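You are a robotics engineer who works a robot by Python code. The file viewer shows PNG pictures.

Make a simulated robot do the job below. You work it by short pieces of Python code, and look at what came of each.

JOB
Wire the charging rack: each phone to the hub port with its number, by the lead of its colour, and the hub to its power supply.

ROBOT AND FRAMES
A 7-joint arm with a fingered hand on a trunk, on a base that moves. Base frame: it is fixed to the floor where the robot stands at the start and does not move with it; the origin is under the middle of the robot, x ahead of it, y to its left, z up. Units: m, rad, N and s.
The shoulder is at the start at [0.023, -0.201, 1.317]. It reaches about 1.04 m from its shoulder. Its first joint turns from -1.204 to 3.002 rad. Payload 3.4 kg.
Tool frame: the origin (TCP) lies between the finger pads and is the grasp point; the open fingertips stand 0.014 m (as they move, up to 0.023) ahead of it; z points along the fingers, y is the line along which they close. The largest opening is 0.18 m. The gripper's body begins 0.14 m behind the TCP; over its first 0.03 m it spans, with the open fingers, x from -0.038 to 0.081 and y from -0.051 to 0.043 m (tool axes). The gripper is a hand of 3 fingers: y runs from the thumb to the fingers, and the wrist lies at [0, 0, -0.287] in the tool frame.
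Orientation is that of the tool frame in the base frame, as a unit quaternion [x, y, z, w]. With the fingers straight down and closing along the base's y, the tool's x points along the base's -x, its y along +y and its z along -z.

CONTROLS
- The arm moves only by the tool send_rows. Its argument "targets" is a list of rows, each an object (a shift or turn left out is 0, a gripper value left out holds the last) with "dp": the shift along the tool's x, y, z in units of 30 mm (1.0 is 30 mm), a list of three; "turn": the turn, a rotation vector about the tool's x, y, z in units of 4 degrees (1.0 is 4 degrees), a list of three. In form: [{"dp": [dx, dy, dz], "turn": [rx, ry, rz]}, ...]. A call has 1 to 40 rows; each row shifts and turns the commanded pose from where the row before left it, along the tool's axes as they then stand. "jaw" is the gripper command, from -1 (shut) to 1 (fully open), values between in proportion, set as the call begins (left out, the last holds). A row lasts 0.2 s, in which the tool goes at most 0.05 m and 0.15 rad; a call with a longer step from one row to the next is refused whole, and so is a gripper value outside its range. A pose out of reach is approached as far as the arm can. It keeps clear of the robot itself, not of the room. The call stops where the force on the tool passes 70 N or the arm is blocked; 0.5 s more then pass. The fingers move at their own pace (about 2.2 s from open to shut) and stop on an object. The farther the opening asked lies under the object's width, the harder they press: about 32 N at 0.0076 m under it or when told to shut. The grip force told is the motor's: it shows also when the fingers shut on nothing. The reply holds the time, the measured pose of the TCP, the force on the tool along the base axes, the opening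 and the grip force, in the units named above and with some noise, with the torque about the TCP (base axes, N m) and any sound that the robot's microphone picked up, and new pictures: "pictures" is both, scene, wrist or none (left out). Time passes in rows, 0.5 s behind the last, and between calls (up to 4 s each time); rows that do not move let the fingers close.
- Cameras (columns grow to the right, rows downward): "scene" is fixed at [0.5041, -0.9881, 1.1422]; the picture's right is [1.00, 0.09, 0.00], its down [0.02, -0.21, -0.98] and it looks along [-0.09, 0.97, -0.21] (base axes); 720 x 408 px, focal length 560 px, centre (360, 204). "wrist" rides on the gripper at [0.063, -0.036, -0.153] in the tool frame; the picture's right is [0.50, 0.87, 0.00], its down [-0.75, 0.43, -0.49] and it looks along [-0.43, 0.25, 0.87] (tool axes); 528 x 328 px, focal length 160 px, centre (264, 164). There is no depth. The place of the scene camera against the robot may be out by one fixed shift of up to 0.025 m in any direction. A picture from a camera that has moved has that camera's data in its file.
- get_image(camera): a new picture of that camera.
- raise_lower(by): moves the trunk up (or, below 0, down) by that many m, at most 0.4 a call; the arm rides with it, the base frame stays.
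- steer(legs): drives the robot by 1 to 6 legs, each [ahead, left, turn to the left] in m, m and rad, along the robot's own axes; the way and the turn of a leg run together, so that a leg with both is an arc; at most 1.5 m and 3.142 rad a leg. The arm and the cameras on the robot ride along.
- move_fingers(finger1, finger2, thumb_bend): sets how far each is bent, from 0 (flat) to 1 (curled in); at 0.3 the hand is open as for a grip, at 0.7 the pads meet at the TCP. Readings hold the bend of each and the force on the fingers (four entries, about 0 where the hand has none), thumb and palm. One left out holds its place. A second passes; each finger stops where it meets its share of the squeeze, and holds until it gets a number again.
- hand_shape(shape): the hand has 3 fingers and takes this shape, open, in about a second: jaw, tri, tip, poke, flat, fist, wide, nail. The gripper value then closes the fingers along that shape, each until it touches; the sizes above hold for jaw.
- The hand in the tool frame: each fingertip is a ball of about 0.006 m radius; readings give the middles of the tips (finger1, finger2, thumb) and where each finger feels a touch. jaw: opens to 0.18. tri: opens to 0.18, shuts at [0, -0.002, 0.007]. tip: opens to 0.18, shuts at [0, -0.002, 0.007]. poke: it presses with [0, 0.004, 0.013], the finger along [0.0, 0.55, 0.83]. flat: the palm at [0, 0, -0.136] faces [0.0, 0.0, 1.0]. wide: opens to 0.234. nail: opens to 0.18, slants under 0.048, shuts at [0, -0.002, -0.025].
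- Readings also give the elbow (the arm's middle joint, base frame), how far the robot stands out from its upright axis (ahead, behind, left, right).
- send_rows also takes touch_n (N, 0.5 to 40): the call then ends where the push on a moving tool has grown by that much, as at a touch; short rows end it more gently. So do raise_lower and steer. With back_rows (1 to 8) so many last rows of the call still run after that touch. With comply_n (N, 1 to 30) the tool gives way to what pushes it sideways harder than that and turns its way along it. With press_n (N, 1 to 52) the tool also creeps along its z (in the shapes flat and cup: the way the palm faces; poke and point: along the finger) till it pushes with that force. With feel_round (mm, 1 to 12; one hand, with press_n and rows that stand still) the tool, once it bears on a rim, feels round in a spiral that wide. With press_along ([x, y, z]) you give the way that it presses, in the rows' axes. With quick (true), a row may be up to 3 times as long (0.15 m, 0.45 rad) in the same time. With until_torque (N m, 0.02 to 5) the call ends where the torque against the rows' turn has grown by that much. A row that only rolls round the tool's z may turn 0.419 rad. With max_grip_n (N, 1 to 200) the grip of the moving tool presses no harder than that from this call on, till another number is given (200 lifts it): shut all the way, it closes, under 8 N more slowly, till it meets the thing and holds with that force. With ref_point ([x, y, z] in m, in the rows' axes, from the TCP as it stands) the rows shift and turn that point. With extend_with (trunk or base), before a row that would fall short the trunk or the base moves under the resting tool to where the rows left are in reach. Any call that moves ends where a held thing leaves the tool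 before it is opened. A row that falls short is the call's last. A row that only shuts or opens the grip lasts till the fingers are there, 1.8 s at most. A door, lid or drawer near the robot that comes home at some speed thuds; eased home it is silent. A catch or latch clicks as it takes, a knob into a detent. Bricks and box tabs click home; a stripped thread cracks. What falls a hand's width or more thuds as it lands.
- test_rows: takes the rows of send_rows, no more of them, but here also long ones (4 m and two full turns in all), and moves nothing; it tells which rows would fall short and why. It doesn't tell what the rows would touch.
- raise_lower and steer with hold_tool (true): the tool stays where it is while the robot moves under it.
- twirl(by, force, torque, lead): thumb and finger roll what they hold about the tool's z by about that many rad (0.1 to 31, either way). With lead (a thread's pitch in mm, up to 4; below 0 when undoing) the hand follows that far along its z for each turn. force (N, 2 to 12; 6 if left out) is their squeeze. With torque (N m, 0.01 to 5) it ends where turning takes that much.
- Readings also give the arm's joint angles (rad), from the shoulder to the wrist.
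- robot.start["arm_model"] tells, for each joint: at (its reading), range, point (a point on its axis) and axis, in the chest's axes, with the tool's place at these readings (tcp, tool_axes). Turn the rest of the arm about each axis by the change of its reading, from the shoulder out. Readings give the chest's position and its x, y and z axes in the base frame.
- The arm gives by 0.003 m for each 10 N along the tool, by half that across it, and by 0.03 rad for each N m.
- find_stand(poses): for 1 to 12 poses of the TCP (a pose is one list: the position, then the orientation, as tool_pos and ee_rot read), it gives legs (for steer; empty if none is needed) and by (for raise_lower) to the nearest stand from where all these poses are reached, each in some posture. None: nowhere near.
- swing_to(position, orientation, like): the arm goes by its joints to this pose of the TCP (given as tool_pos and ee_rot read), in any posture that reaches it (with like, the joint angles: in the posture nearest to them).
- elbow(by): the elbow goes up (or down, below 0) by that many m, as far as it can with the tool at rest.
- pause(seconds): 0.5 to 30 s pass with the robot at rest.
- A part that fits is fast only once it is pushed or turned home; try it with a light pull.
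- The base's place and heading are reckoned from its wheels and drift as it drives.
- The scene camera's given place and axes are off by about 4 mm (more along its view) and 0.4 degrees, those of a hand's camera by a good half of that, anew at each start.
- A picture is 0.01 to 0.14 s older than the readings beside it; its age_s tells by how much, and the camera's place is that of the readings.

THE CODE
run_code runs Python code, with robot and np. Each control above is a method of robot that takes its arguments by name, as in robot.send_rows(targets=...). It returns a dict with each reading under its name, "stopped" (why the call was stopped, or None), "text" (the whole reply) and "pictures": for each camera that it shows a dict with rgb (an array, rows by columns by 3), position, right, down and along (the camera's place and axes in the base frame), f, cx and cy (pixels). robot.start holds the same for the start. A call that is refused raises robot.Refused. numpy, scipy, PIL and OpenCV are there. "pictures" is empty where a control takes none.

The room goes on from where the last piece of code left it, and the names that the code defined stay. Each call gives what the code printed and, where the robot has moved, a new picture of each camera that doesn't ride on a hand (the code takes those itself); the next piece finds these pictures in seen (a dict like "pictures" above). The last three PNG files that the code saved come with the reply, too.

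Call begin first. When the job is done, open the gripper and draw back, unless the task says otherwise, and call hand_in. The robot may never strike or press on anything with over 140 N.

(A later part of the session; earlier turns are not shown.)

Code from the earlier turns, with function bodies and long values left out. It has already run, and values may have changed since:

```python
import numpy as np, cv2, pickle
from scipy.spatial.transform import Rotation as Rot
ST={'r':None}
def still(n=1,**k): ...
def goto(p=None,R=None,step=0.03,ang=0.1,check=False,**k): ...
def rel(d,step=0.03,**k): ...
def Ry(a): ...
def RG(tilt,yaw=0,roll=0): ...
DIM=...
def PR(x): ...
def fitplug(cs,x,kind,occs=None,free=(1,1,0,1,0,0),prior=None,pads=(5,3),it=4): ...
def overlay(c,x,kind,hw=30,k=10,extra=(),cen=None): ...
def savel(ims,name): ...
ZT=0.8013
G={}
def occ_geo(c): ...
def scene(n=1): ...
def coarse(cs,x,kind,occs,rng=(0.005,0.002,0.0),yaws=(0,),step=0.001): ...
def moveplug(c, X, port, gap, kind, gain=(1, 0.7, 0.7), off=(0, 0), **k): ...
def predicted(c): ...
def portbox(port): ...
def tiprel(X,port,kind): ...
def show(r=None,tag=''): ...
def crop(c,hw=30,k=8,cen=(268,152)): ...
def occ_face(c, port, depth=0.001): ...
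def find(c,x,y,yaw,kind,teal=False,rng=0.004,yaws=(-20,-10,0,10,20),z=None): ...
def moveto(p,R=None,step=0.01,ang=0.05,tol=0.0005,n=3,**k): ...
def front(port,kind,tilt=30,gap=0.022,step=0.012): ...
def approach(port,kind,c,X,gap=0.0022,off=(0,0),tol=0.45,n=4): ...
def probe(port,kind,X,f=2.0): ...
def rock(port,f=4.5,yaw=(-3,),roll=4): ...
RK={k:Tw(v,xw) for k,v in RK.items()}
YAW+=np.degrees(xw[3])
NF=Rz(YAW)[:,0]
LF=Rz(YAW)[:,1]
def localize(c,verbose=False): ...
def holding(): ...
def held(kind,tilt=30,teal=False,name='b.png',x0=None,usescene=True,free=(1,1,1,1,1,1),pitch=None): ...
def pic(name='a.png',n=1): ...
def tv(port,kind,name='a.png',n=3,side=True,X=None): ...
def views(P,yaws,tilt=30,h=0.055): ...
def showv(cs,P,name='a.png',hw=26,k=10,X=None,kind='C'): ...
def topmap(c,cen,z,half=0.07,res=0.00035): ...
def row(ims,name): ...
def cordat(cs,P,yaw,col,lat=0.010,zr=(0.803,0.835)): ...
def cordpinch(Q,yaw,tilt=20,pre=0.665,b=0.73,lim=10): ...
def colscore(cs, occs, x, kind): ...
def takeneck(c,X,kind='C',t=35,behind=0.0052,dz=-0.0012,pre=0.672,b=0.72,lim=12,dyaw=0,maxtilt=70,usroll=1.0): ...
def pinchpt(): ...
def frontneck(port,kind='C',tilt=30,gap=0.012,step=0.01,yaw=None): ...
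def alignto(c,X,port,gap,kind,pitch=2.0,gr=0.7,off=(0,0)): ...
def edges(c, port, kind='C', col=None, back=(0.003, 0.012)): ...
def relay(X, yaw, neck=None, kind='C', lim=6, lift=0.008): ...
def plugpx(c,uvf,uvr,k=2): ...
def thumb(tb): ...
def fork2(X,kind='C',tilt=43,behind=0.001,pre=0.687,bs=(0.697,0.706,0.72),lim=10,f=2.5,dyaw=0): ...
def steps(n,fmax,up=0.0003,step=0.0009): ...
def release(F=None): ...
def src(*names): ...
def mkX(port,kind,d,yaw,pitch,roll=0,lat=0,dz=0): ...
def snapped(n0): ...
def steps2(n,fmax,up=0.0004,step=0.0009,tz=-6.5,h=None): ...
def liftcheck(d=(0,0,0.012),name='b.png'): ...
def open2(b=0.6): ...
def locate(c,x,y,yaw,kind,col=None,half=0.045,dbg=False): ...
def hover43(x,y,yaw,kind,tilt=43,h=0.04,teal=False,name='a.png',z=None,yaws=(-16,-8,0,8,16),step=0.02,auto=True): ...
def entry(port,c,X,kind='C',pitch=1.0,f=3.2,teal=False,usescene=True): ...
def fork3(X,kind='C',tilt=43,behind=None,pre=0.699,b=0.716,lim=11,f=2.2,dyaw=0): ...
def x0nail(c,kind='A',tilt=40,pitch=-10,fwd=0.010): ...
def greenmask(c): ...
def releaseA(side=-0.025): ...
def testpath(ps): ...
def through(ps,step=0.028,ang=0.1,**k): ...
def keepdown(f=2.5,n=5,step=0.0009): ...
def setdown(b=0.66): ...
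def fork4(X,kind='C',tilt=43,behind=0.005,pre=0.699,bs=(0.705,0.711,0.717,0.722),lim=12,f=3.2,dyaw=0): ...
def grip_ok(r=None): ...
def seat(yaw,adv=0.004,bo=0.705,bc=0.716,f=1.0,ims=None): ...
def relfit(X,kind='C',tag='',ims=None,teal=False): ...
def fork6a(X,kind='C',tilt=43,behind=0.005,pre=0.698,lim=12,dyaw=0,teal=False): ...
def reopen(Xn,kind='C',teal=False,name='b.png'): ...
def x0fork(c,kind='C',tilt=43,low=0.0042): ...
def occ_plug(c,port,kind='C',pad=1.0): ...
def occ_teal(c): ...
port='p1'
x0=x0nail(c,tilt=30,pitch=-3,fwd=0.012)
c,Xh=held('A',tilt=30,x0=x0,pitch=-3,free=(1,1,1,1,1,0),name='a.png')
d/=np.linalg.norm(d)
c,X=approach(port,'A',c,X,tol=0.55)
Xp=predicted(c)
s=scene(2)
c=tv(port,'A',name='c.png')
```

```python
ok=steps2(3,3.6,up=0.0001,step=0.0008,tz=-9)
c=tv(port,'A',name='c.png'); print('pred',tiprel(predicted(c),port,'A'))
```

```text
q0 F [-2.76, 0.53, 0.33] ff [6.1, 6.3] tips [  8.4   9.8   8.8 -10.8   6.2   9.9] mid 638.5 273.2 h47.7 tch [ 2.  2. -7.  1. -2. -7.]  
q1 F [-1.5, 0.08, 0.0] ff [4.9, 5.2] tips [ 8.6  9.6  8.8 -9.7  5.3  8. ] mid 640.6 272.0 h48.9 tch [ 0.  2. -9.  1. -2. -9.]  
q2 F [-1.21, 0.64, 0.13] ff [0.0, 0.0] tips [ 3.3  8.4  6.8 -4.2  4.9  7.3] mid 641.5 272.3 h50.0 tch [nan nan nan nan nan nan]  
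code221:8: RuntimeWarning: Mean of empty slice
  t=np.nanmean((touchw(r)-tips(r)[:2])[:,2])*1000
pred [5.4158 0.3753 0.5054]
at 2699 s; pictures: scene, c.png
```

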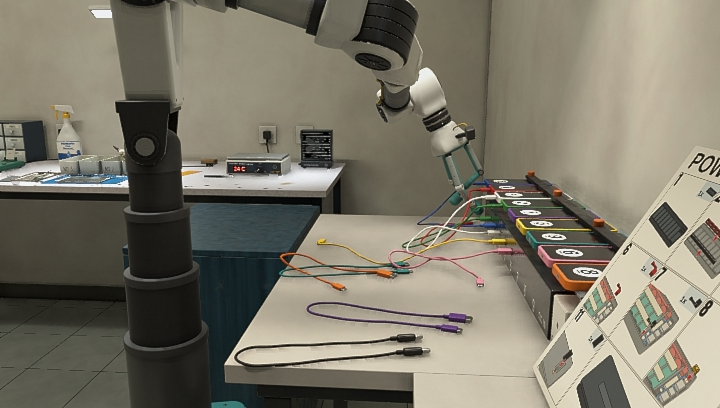

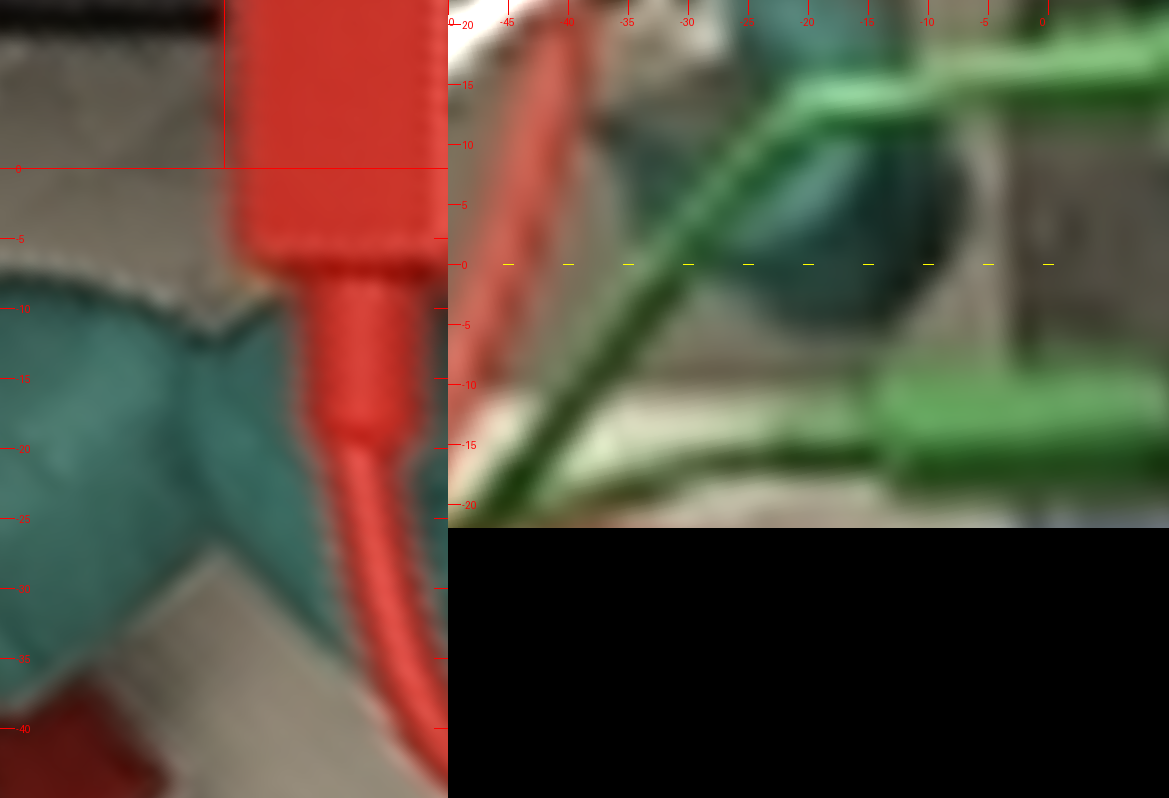

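```python
print(ST['r']['finger forces'],ST['r'].get('touch'))
c=pic('a.png')
rel([-0.02,0,0.004],step=0.006); show(wait()); rel([-0.02,0,0.02],step=0.008); open2(0.63); still(1)
c=pic('b.png'); row([topmap(c,(0.60,0.27),ZT+0.004,half=0.07,res=0.0002)],'c.png')
```

```text
[0.0, 0.0, 0.0, 0.0, 0.0, 0.0] None
 F [0.14, -0.11, 0.04] ff [0.0, 0.0] tips [ 3.3  8.4  6.8 -4.2  4.9  7.3] mid 619.6 272.8 h54.9 tch [nan nan nan nan nan nan]
at 2704 s; pictures: scene, a.png, b.png, c.png
```

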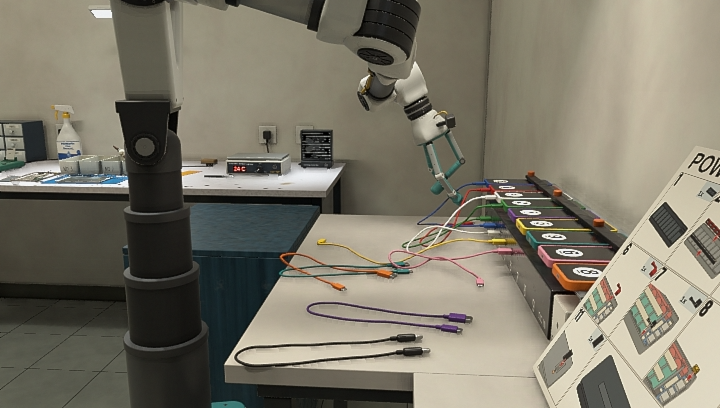

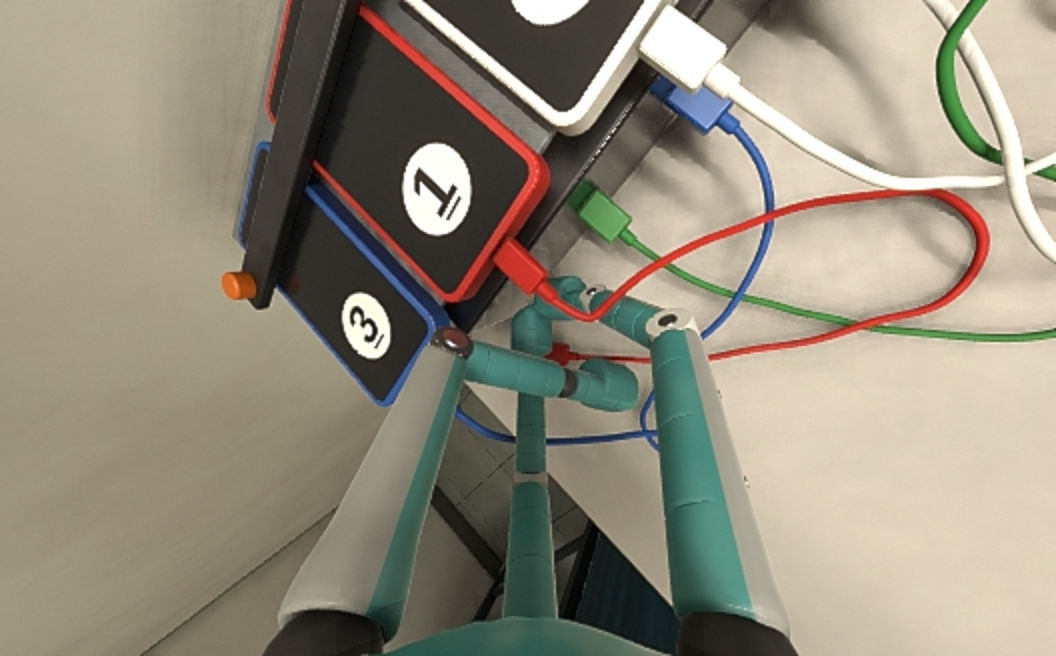

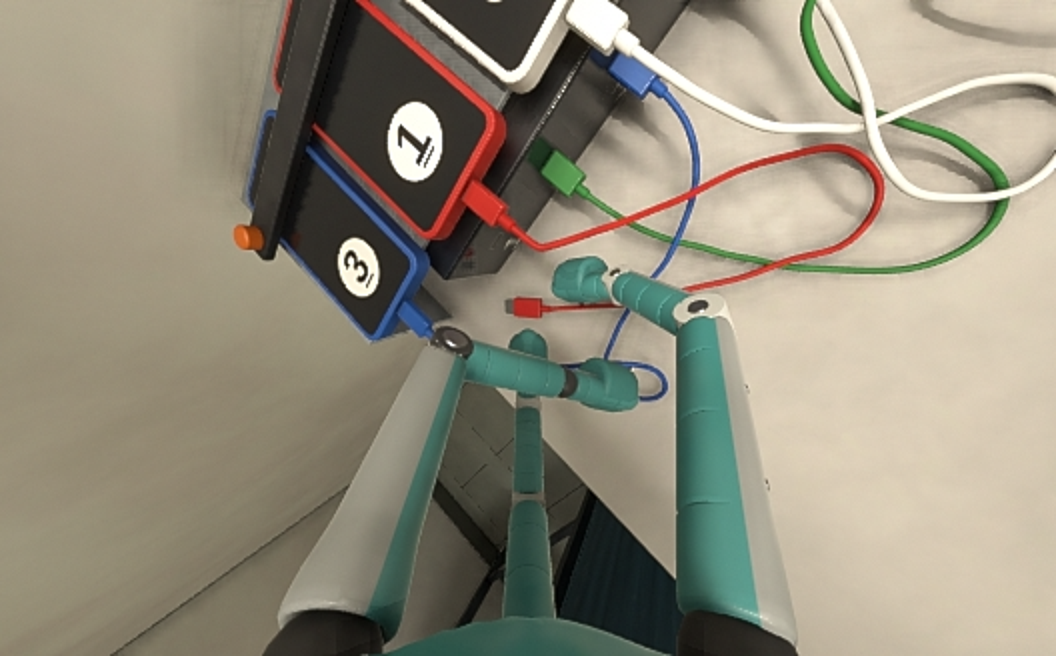

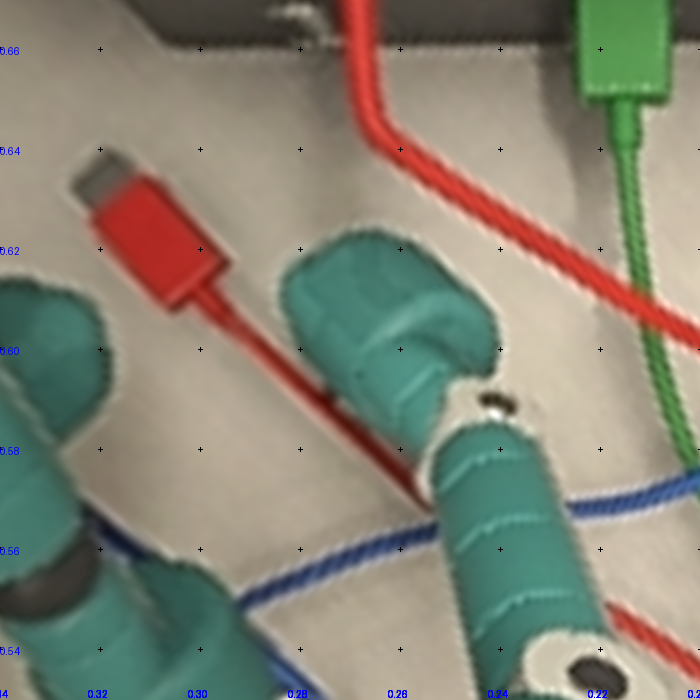

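```python
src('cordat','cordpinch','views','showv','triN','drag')
rel([-0.03,0,0.04],step=0.012); open2()
```

```text
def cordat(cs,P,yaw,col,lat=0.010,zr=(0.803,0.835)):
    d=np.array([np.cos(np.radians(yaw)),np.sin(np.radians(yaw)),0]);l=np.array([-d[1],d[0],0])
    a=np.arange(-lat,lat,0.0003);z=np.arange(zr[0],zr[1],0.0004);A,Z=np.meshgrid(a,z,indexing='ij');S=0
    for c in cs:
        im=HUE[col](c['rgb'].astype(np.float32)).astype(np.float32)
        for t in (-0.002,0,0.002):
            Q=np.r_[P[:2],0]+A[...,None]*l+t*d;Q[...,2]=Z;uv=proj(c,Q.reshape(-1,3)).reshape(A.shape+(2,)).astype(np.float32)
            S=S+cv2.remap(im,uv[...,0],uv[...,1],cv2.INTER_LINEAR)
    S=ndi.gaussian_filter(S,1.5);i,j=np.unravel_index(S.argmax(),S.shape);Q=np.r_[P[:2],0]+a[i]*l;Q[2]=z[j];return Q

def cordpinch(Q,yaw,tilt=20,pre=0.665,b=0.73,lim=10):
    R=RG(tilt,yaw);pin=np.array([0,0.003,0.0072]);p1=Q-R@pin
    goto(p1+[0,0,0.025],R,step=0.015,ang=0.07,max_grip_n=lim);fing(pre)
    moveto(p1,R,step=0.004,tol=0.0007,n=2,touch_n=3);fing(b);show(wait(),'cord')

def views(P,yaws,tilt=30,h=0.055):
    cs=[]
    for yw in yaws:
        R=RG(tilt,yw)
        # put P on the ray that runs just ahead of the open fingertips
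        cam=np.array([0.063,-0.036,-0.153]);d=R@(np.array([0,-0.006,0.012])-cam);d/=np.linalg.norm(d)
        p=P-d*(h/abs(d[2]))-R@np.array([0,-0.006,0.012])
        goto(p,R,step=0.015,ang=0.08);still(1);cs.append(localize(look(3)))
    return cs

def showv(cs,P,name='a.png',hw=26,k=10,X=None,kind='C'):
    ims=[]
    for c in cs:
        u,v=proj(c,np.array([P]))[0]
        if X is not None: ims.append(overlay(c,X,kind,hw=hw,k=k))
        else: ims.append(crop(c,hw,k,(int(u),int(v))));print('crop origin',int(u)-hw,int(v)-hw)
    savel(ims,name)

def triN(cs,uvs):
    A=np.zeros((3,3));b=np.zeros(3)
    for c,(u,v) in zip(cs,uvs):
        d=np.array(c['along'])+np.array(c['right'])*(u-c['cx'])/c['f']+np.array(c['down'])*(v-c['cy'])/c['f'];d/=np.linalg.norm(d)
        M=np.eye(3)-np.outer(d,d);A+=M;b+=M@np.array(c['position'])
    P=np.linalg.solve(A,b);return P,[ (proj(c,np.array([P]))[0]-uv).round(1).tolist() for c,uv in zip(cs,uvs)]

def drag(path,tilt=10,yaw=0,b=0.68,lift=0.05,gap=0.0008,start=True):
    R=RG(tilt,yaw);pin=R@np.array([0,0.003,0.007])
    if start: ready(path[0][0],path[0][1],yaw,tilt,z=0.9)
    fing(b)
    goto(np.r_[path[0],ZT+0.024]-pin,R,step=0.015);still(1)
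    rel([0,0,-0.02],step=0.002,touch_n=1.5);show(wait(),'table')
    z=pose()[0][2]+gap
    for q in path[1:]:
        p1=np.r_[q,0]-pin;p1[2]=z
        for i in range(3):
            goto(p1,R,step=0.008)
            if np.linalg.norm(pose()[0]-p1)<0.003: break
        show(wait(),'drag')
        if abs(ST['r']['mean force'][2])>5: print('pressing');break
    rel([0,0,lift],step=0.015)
at 2706 s; pictures: scene
```

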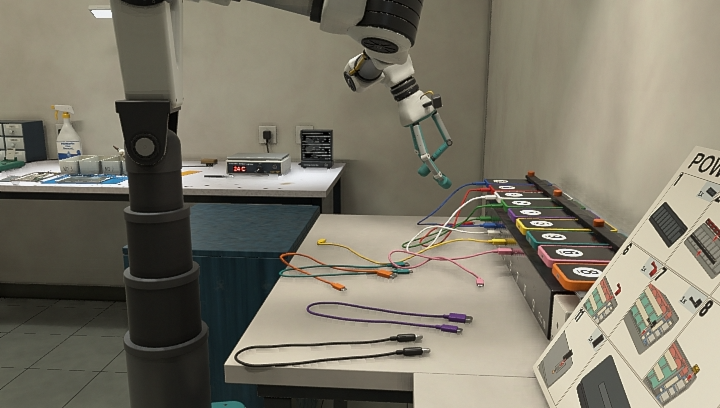

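```python
cs=views(np.array([0.555,0.245,0.812]),(10,45,80),tilt=25,h=0.11)
for P in [(0.60,0.287),(0.585,0.27),(0.57,0.255),(0.55,0.235),(0.535,0.22),(0.52,0.205)]:
    print(P,cordat(cs,np.array(P),45,'red',lat=0.02,zr=(0.802,0.835)).round(4))
for P in [(0.565,0.24),(0.56,0.26)]: print('blue',cordat(cs,np.array(P),100,'blue',lat=0.015,zr=(0.802,0.835)).round(4))
row([topmap(c_,(0.555,0.245),0.81,half=0.09,res=0.00036) for c_ in cs],'a.png')
```

```text
(0.6, 0.287) [0.6071 0.2799 0.8348]
(0.585, 0.27) [0.5858 0.2692 0.8136]
(0.57, 0.255) [0.5718 0.2532 0.8176]
(0.55, 0.235) [0.5557 0.2293 0.8204]
(0.535, 0.22) [0.5449 0.2101 0.8188]
(0.52, 0.205) [0.5341 0.1909 0.82  ]
blue [0.5671 0.2404 0.8116]
blue [0.5612 0.2602 0.8116]
at 2713 s; pictures: scene, a.png
```

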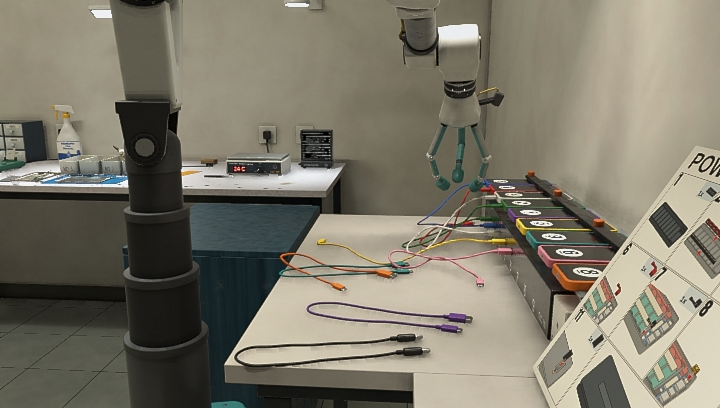

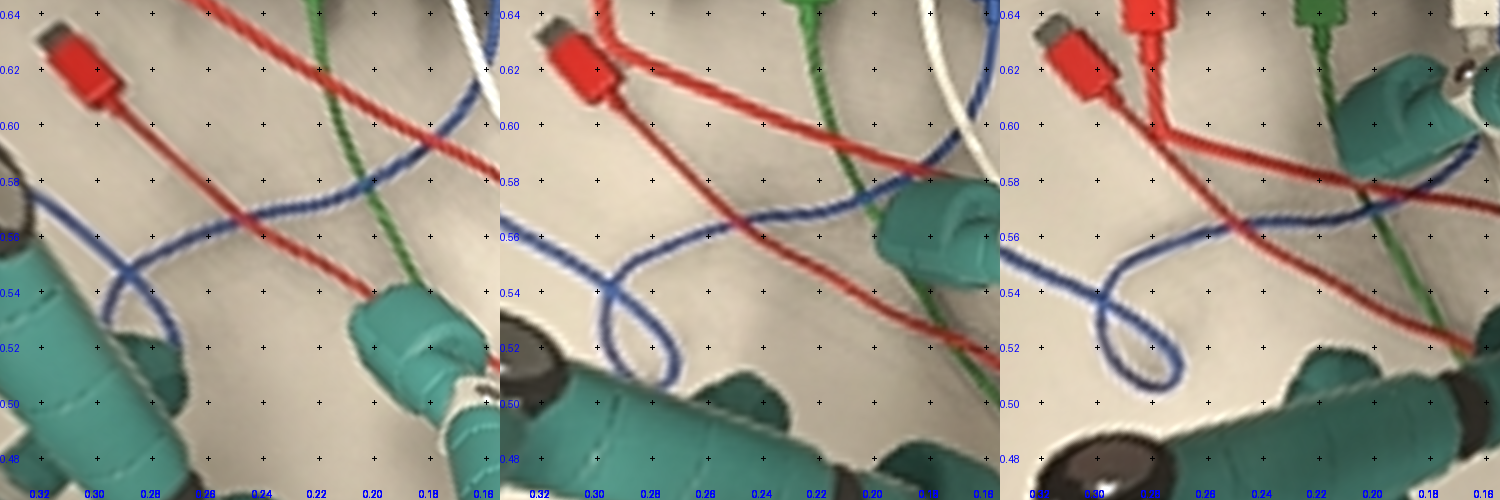

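```python
Q=np.array([0.5485,0.2165,0.8185])
cordpinch(Q,58,tilt=20,pre=0.665,b=0.72); c1=look(1)
rel([-0.036,-0.012,0.0],step=0.005); show(wait(),'drawn')
open2(0.66); rel([0,0,0.004],step=0.004); still(1); rel([0,0,0.05],step=0.012); open2(); still(1)
cs=views(np.array([0.598,0.283,0.806]),(10,40),tilt=30,h=0.075)
savel([crop(c1,28,8)],'b.png'); showv(cs,np.array([0.598,0.283,0.806]),hw=40,k=7)
```

```text
cord F [-0.58, 0.15, 0.15] ff [0.1, 0.1] tips [ 5.9  0.5  4.6 -5.8  1.2  5.5] mid 548.8 216.2 h20.3 tch [nan nan nan nan nan nan]  
drawn F [-0.01, -0.27, 0.29] ff [0.0, 0.0] tips [ 5.9  0.5  4.6 -5.8  1.2  5.5] mid 512.3 204.5 h20.1 tch [nan nan nan nan nan nan]  
crop origin 219 106
crop origin 218 106
at 2733 s; pictures: scene, b.png, a.png
```

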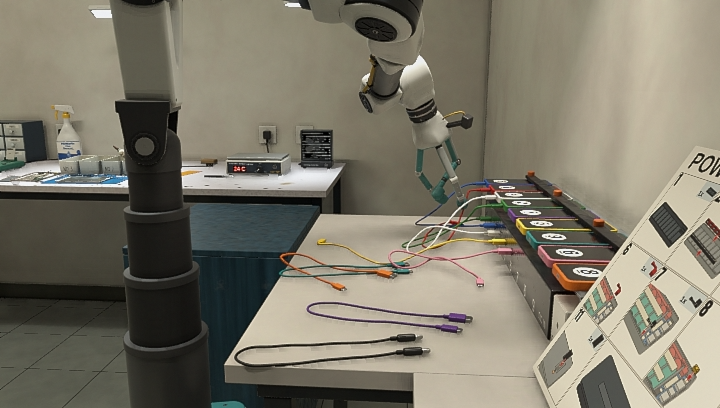

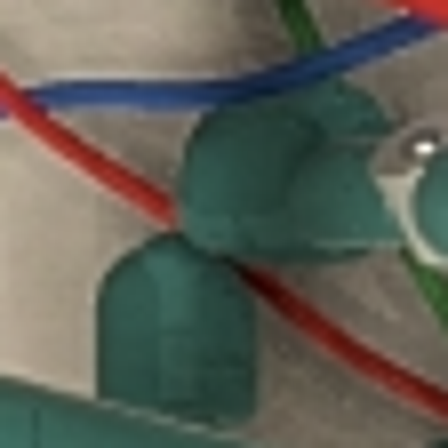

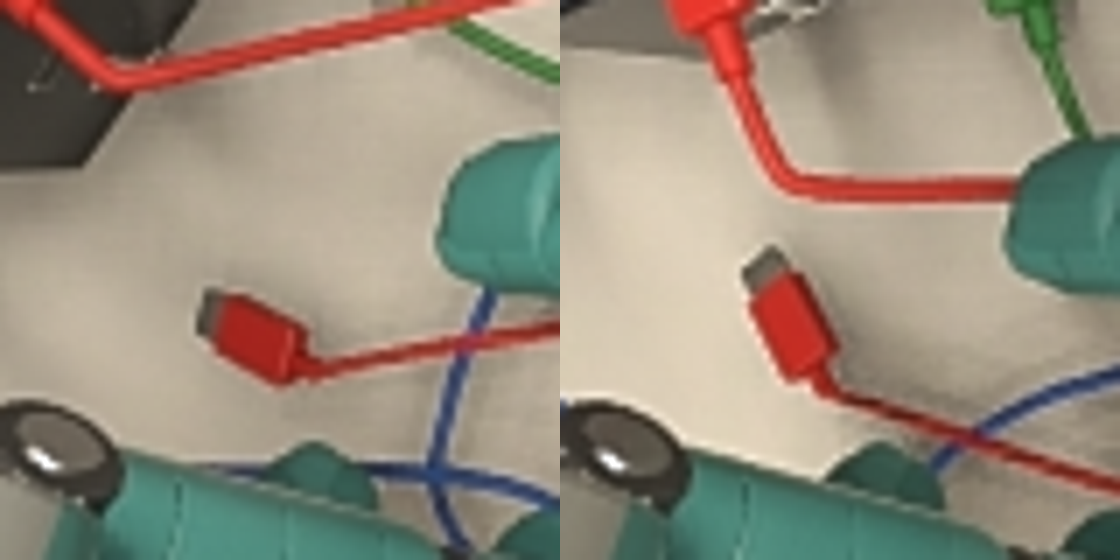

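```python
G['mask']=[]
x,y,yw=locate(cs[0],0.605,0.297,22,'A',half=0.025)
x0=find(cs[0],x,y,yw,'A')
X,rms=fitplug(cs,x0,'A',[occ_teal(c_) for c_ in cs],free=(1,1,1,1,1,1),pads=(4,3)); print(X,rms, 'rear h',(X[:3]-PR(X)[:,0]*0.0226)[2]-ZT)
showv(cs,X[:3],X=X,kind='A',hw=30,k=9)
for P in [(0.58,0.283),(0.57,0.27),(0.56,0.255)]: print(P,cordat(cs,np.array(P),55,'red',lat=0.015,zr=(0.802,0.83)).round(4))
```

```text
blob [0.5939 0.2979] 22.3 area 1.07
[ 0.602   0.2996  0.8094 26.4537 16.8778 -3.1199] 0.4129856891842952 rear h 0.014663669865049633
(0.58, 0.283) [0.5802 0.2828 0.8296]
(0.57, 0.27) [0.5678 0.2715 0.8188]
(0.56, 0.255) [0.5578 0.2565 0.8152]
at 2733 s; pictures: a.png
```

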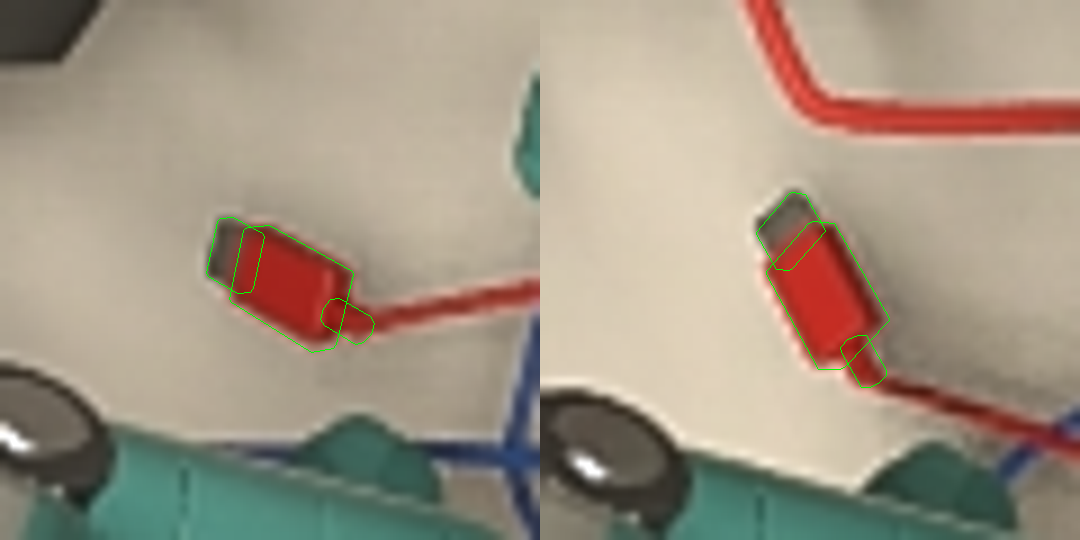

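```python
cs+=views(np.array([0.592,0.294,0.808]),(-22,),tilt=30,h=0.085)
s=scene(3)
X,rms=fitplug(cs,X,'A',[occ_teal(c_) for c_ in cs],free=(1,1,1,1,1,1),pads=(4,3)); print(X,rms, 'rear h',(X[:3]-PR(X)[:,0]*0.0226)[2]-ZT)
showv(cs+[s],X[:3],X=X,kind='A',hw=24,k=8)
for P in [(0.615,0.318),(0.60,0.315),(0.585,0.31),(0.57,0.30),(0.555,0.29)]: print(P,cordat(cs,np.array(P),25,'blue',lat=0.025,zr=(0.81,0.90)).round(4))
c=pic('b.png')
```

```text
[ 0.6024  0.3019  0.8056 24.2575 14.8461 -2.7763] 0.5859621831091898 rear h 0.010107720494139105
(0.615, 0.318) [0.6144 0.3193 0.896 ]
(0.6, 0.315) [0.6017 0.3114 0.8952]
(0.585, 0.31) [0.5745 0.3325 0.8468]
(0.57, 0.3) [0.5595 0.3225 0.8348]
(0.555, 0.29) [0.5566 0.2866 0.8804]
at 2737 s; pictures: scene, a.png, b.png
```

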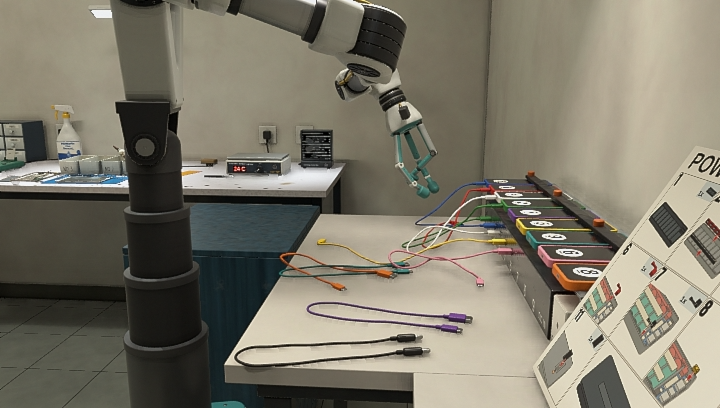

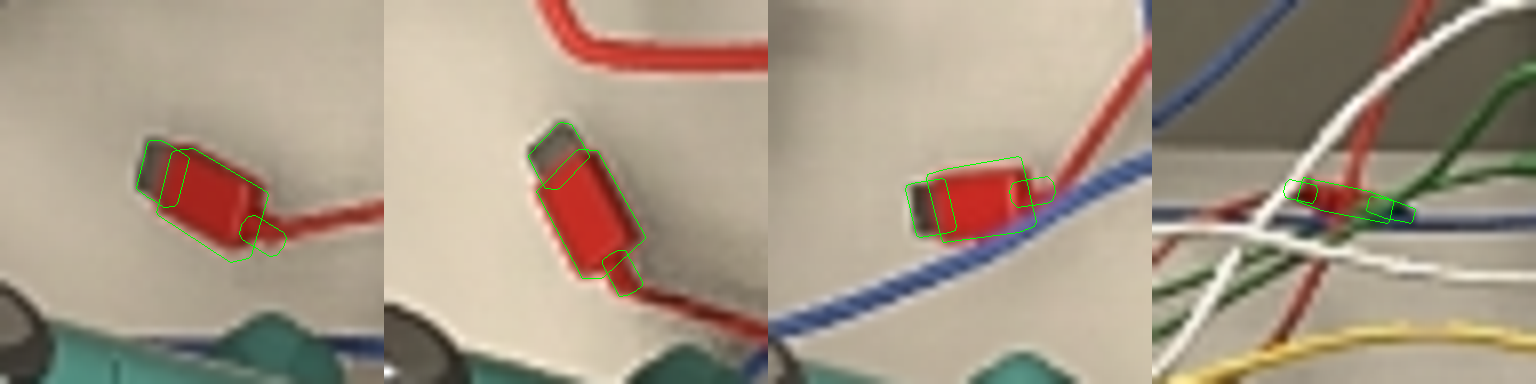

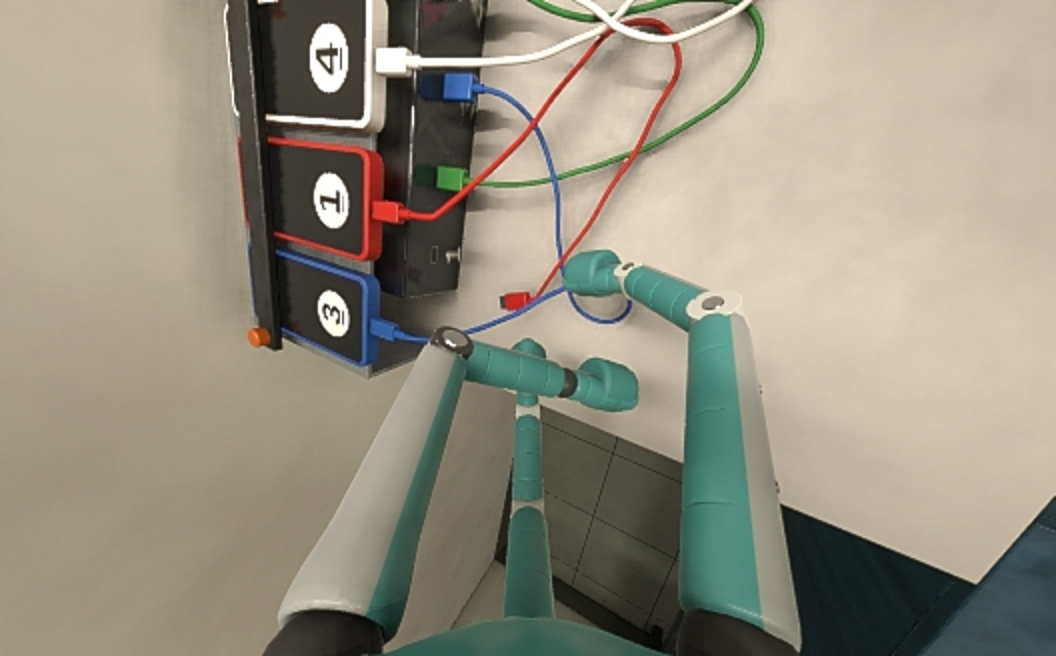

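```python
open2(0.64)
R=RG(28,24); T=X[:3]-PR(X)[:,0]*0.016; pin=np.array([0,0.0075,0.0080])
p1=T-R@pin
through([((0.565,0.255,0.91),R),(p1+[-0.004,-0.03,0.034],R),(p1+[-0.006,-0.004,0.026],R)],step=0.01,ang=0.07); show(wait(),'hover')
def leanfit(cs,X,kind='A',occs=None,name='a.png'):
    D=DIM[kind]
    def prior(x):
        tip=x[:3]+PR(x)@[D['l'],0,-D['h']/2];fr=x[:3]+PR(x)@[0,0,-D['H']/2]
        return np.array([(min(tip[2],fr[2])-ZT)/0.0004,x[5]/4,(x[4]-X[4])/5])
    occs=occs or [occ_teal(c_) for c_ in cs]
    Xn,rms=fitplug(cs,X,kind,occs,free=(1,1,1,1,1,1),prior=prior,pads=(4,3));print(Xn,'rms %.2f'%rms,'rear h %.1f'%(((Xn[:3]-PR(Xn)[:,0]*D['L'])[2]-ZT)*1000))
    showv(cs,Xn[:3],X=Xn,kind=kind,hw=26,k=9,name=name);return Xn
c=look(2); x0=coarse([c],X,'A',[occ_teal(c)],rng=(0.006,0.006,0.0),yaws=(-10,0,10),step=0.0015)
X=leanfit([c],x0); pic('b.png');
```

```text
rows 22
hover F [0.08, -0.11, 0.32] ff [0.0, 0.0] tips [ 16.7   9.8   6.4 -17.5   9.4   7.8] mid 579.5 290.6 h32.9 tch [nan nan nan nan nan nan]  
[ 0.6013  0.3017  0.8053 20.3122 11.8665 -2.591 ] rms 0.37 rear h 8.7
at 2743 s; pictures: scene, a.png, b.png
```

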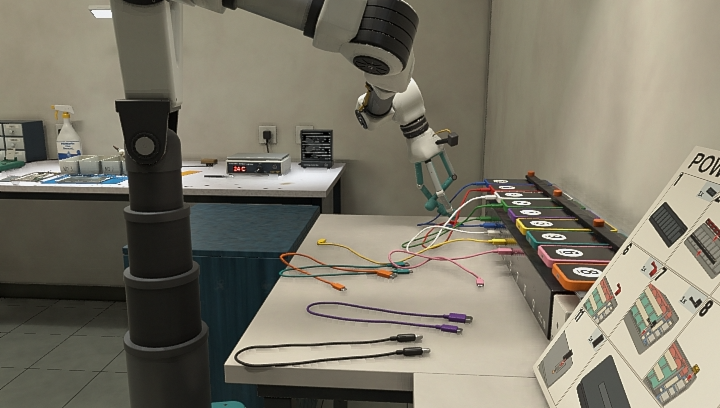

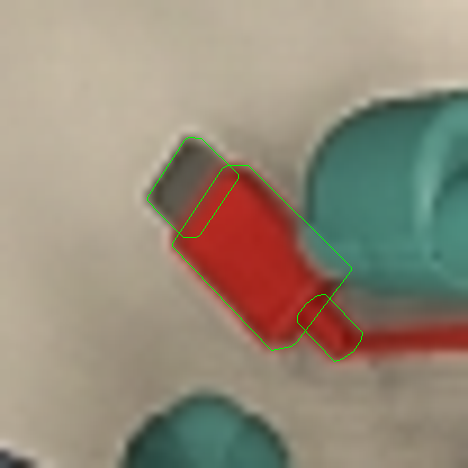

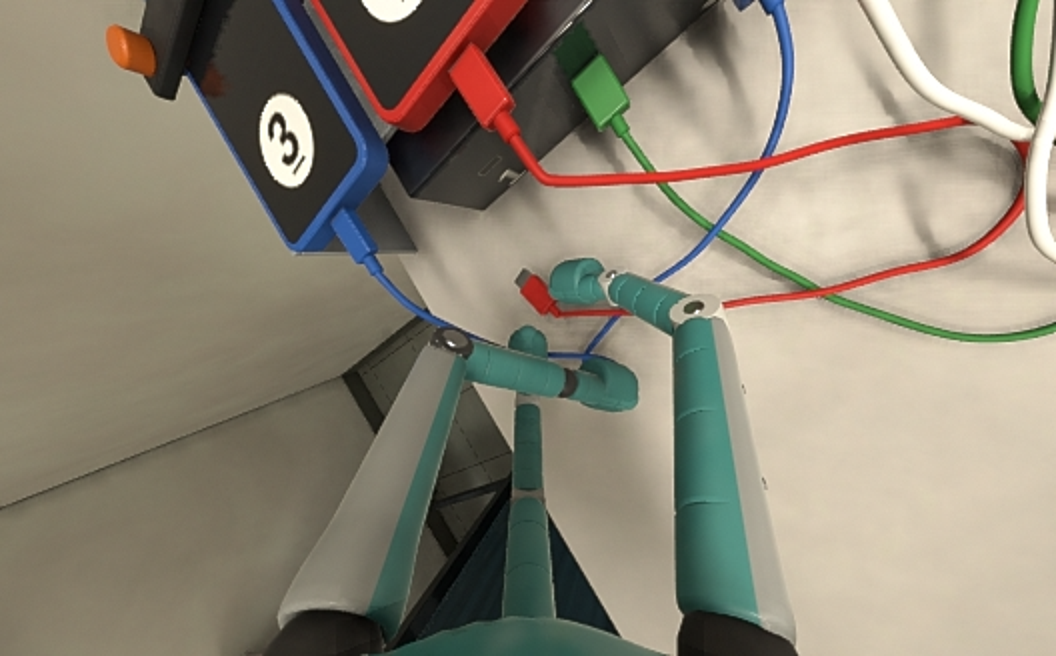

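```python
rel([0,0.004,0.055],step=0.008); show(wait(),'up'); open2(0.69)
R=RG(28,20); T=X[:3]-PR(X)[:,0]*0.016; p1=T-R@pin
through([(p1+[-0.004,-0.048,0.08],R),(p1+[-0.002,-0.045,0.03],R),(p1+[-0.005,-0.004,0.026],R)],step=0.008,ang=0.07); open2(0.64); show(wait(),'hover')
c=look(2); x0=coarse([c],X,'A',[occ_teal(c)],rng=(0.006,0.006,0.0),yaws=(-10,0,10),step=0.0015)
X=leanfit([c],x0); pic('b.png');
```

```text
up F [0.38, 0.01, -0.21] ff [0.1, 0.0] tips [ 16.7   9.8   6.4 -17.5   9.4   7.8] mid 579.0 294.7 h87.3 tch [nan nan nan nan nan nan]  
rows 19
hover F [0.54, -0.13, 0.73] ff [0.0, 0.0] tips [ 17.6   9.8   7.2 -16.3   9.1   6.1] mid 579.8 289.7 h34.0 tch [nan nan nan nan nan nan]  
[ 0.6019  0.3025  0.8052 19.1353 11.6904 -1.8369] rms 0.40 rear h 8.4
at 2752 s; pictures: scene, a.png, b.png
```

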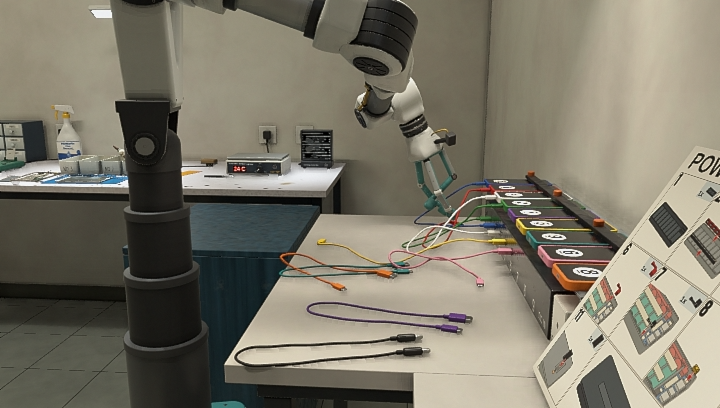

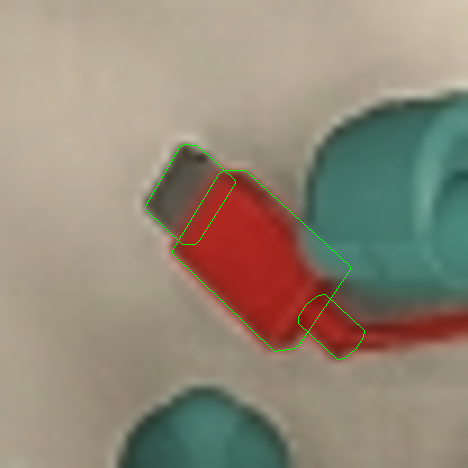

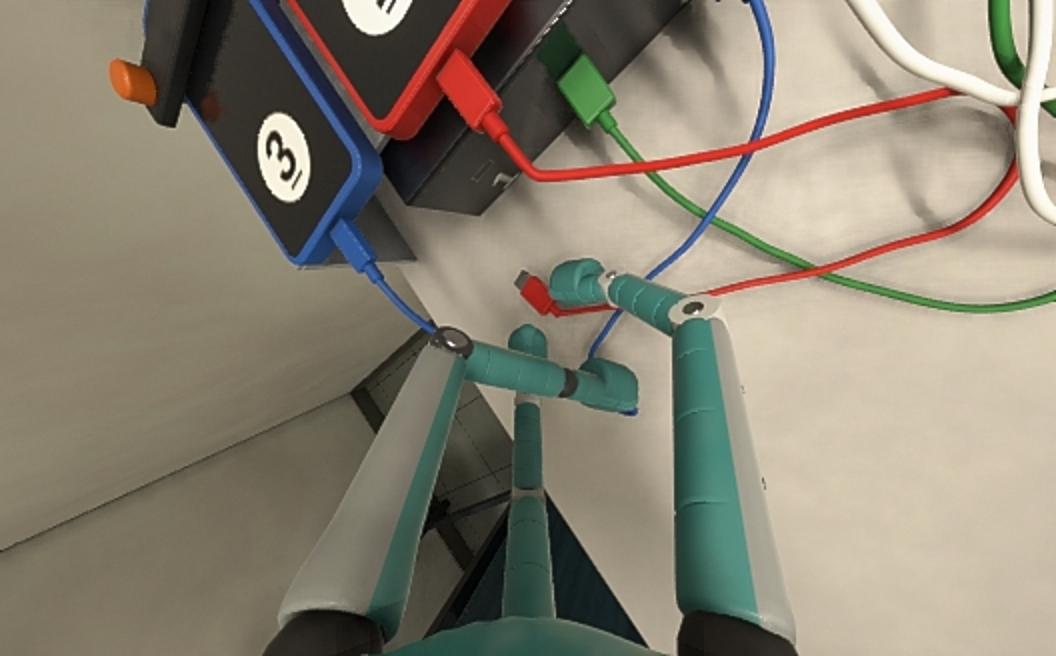

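```python
def deep(X,kind='A',tilt=31,back=0.0165,pre=0.657,b=0.695,lim=14,f=1.5,dyaw=0):
    R=RG(tilt,X[3]+dyaw);T=X[:3]-PR(X)[:,0]*back;pin=np.array([0,0.0068,0.0085]);h=T[2];T=T.copy();T[2]=max(h,ZT+0.0075)+0.009
    goto(T-R@pin+[0,0,0.006],R,step=0.008,ang=0.06,max_grip_n=lim);open2(pre);still(1)
    moveto(T-R@pin,R,step=0.004,tol=0.0006,n=3)
    if h<ZT+0.009: rel([0,0,-0.014],step=0.001,touch_n=1.0);keepdown(f,n=2)
    else: rel([0,0,-0.009],step=0.002,touch_n=2);wait()
    show(tag='pre');c0=look(1);open2(b);show(wait(),'closed');savel([crop(c0,28,8),crop(look(1),28,8)],'a.png')
deep(X)
if min(ST['r']['finger forces'][:2])>3: liftcheck((0,-0.004,0.012))
```

```text
pre F [0.08, -0.28, 1.34] ff [0.0, 0.0] tips [ 16.7  10.2   6.6 -15.3   7.7   7.1] mid 585.7 294.9 h7.6 tch [nan nan nan nan nan nan]  
closed F [-0.13, -0.32, 1.78] ff [8.8, 7.3] tips [13.1  6.3  8.2 -9.2  6.7  8.8] mid 588.9 294.9 h8.0 tch [ 1.  3. -3.  2. -3. -0.]  
lift F [-0.52, -0.1, -0.22] ff [7.4, 7.4] tips [ 12.7   7.6   9.7 -10.8   5.8   8.5] mid 588.3 293.2 h16.9 tch [-2.  3.  0.  2. -4. -0.]
at 2764 s; pictures: scene, a.png, b.png
```

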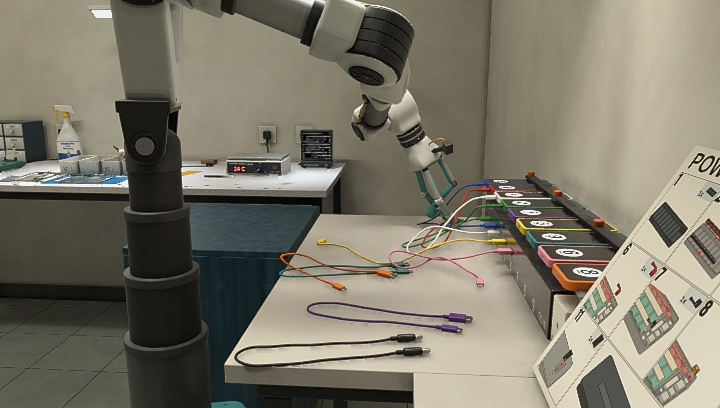

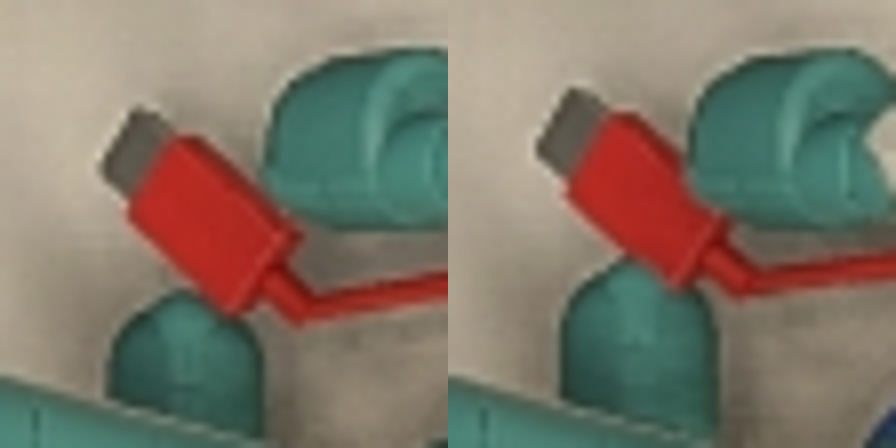

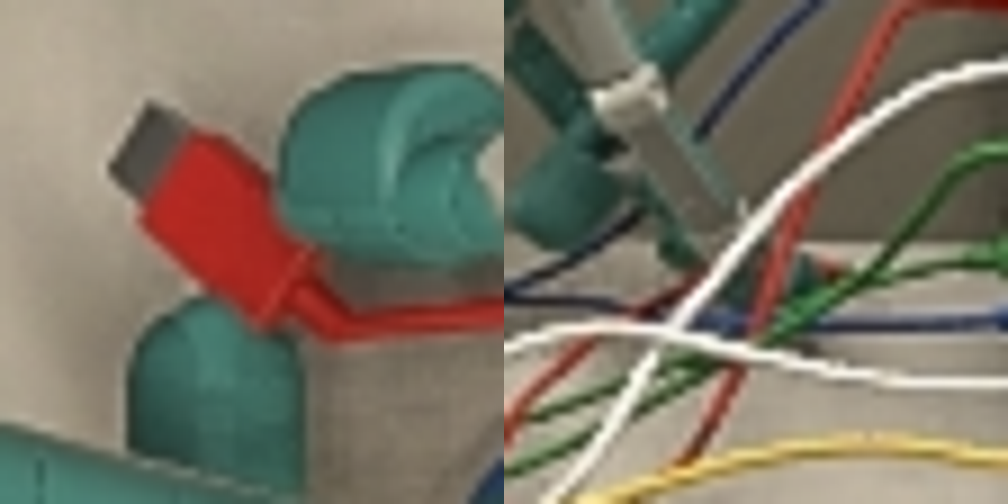

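```python
G['mask']=['red']
R=RG(38,YAW); T=RK[port]-NF*(0.022+0.0086+0.018)
through([(T-R@pinchpt()+[-0.012,0.006,0],R),(T-R@pinchpt(),R)],step=0.008,ang=0.04); show(wait(),'front'); holding()
def helddeep(port,kind='A',tilt=31,back=0.018,pitches=(-8,2,12),teal=False,name='b.png',usescene=True,x0=None,free=(1,1,1,1,1,0)):
    s=scene(2);c=localize(look(2));mid=c['p']+c['R']@c['tips'][:2].mean(0);Rh=c['R']@RG(tilt).T
    occs=[(occ_geo(c) if teal else occ_teal(c))|occ_face(c,port,0.0),(occ_geo_s(s,c) if teal else occ_teal(s))|occ_face(s,port,0.0)]
    cs=[c,s] if usescene else [c];occs=occs[:len(cs)];best=None
    def prior(x):
        q=PR(x).T@(mid-x[:3]);return np.array([q[1]/0.0008,q[2]/0.0015])*1.5
    starts=[x0] if x0 is not None else []
    if x0 is None:
        for pt in pitches:
            Rp=Rh@Ry(pt);z=np.r_[mid+Rp@[back,0,0],Rot.from_matrix(Rp).as_euler('ZYX',degrees=True)];z[5]=0
            starts.append(coarse([c],z,kind,occs,rng=(0.004,0.001,0.0),yaws=(-8,0,8)))
    for z in starts:
        X,rms=fitplug(cs,z,kind,occs,free=free,prior=prior,pads=(4,3));print('  tip',tiprel(X,port,kind).round(1),X[3:].round(1),'rms %.3f'%rms,'pinch',(PR(X).T@(mid-X[:3])*1000).round(1))
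        if best is None or rms<best[0]: best=(rms,X)
    X=best[1];savel([overlay(c,X,kind,extra=[portbox(port)]),overlay(s,X,kind,hw=20,k=15,extra=[portbox(port)])],name);G['rel']=(c['R'].T@(X[:3]-c['p']),c['R'].T@PR(X));return c,X
c,X=helddeep(port)
```

```text
rows 11
front F [-0.04, -0.39, 0.07] ff [7.3, 7.4] tips [ 12.7   7.6   9.7 -10.8   5.8   8.5] mid 610.7 271.3 h40.8 tch [-0.  3. -0.  0. -3. -0.]  
  tip [-22.7  -3.1   1.5] [-2.4 -2.6  0. ] rms 0.618 pinch [-17.3   0.6   1.1]
  tip [-22.2  -2.6   0.8] [-1.8 -3.4  0. ] rms 0.591 pinch [-17.6   0.3   2.1]
  tip [-21.9  -2.   -0.7] [-1.5 -1.5  0. ] rms 0.578 pinch [-18.   -0.1   2.8]
at 2767 s; pictures: scene, b.png
```

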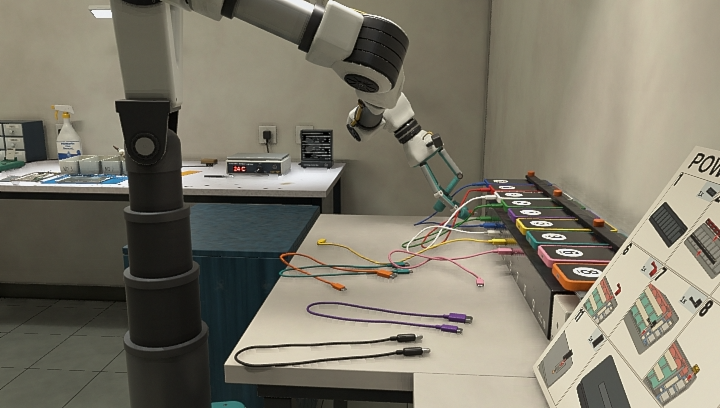

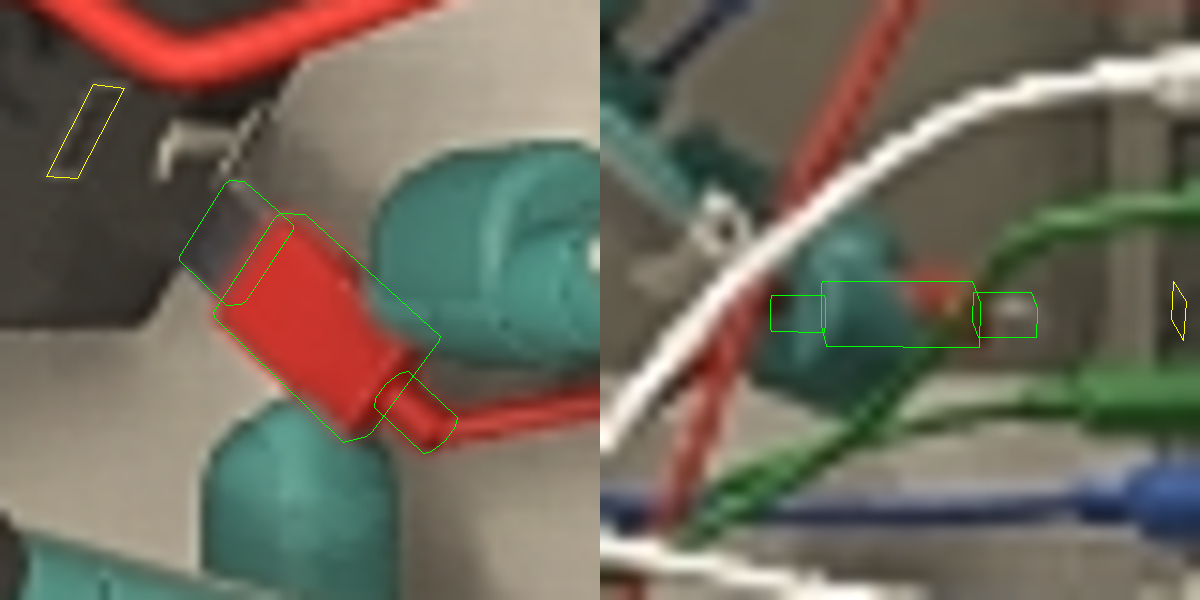

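```python
tip=X[:3]+PR(X)[:,0]*0.0086; X[4]=1.5; X[:3]=tip-PR(X)[:,0]*0.0086
moveplug(c,X,port,0.006,'A',gain=(1,1,0)); show(wait())
c=localize(look(2)); c,X=helddeep(port,x0=predicted(c),name='a.png',free=(1,1,1,1,0,0))
c,X=approach(port,'A',c,X,tol=0.55,n=3)
e=tiprel(X,port,'A')/1000; rel(-LF*e[1]*0.6+[0,0,-e[2]*0.6]+NF*0.0005,step=0.001)
rel(NF*0.006,step=0.0005,touch_n=1.5); show(wait(),'touch')
steps(4,3.0,up=0.0003)
c=tv(port,'A',name='c.png'); print('pred',tiprel(predicted(c),port,'A'))
```

```text
F [-0.32, -0.06, -0.42] ff [7.4, 7.4] tips [ 12.7   7.6   9.7 -10.8   5.8   8.5] mid 626.7 273.5 h40.7 tch [ 0.  3. -0. -1. -3.  1.]  
  tip [-6.6  0.9 -0.7] [ 1.6  0.  -0.3] rms 0.471 pinch [-17.7   0.2   1.8]
appr [-2.1 -1.1 -0. ]
appr [-2.3  0.4  0.9]
appr [-2.2 -0.4 -0.3]
touch F [-0.29, -0.31, 0.15] ff [7.3, 7.4] tips [ 13.4   9.1  10.1 -11.4   7.4   9.5] mid 632.9 273.3 h41.4 tch [-0.  4. -0. -0. -4.  1.]  
p0 F [-2.05, -0.16, 0.1] ff [7.4, 7.6] tips [ 13.4   9.1  10.1 -11.4   7.4   9.5] mid 633.7 271.9 h40.4 tch [-0.  4.  1.  0. -5.  0.]  
p1 F [-2.72, -0.05, -0.39] ff [7.6, 7.5] tips [ 12.9  10.2  10.1 -11.4   7.4   9.5] mid 635.1 272.4 h39.4 tch [-1.  3.  0. -0. -4.  0.]  
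p2 F [-2.78, -0.44, 0.18] ff [7.7, 7.6] tips [ 12.9  10.2  10.1 -11.4   7.4   9.5] mid 635.1 272.5 h39.5 tch [ 0.  4.  0. -1. -4.  0.]  
p3 F [-3.19, 0.01, 0.21] ff [7.6, 7.6] tips [ 12.9  10.2  10.1 -11.2   8.3   8.9] mid 635.0 272.4 h38.9 tch [-1.  4. -0.  0. -4.  0.]  
pred [3.6141 0.2471 0.3451]
at 2779 s; pictures: scene, a.png, c.png
```

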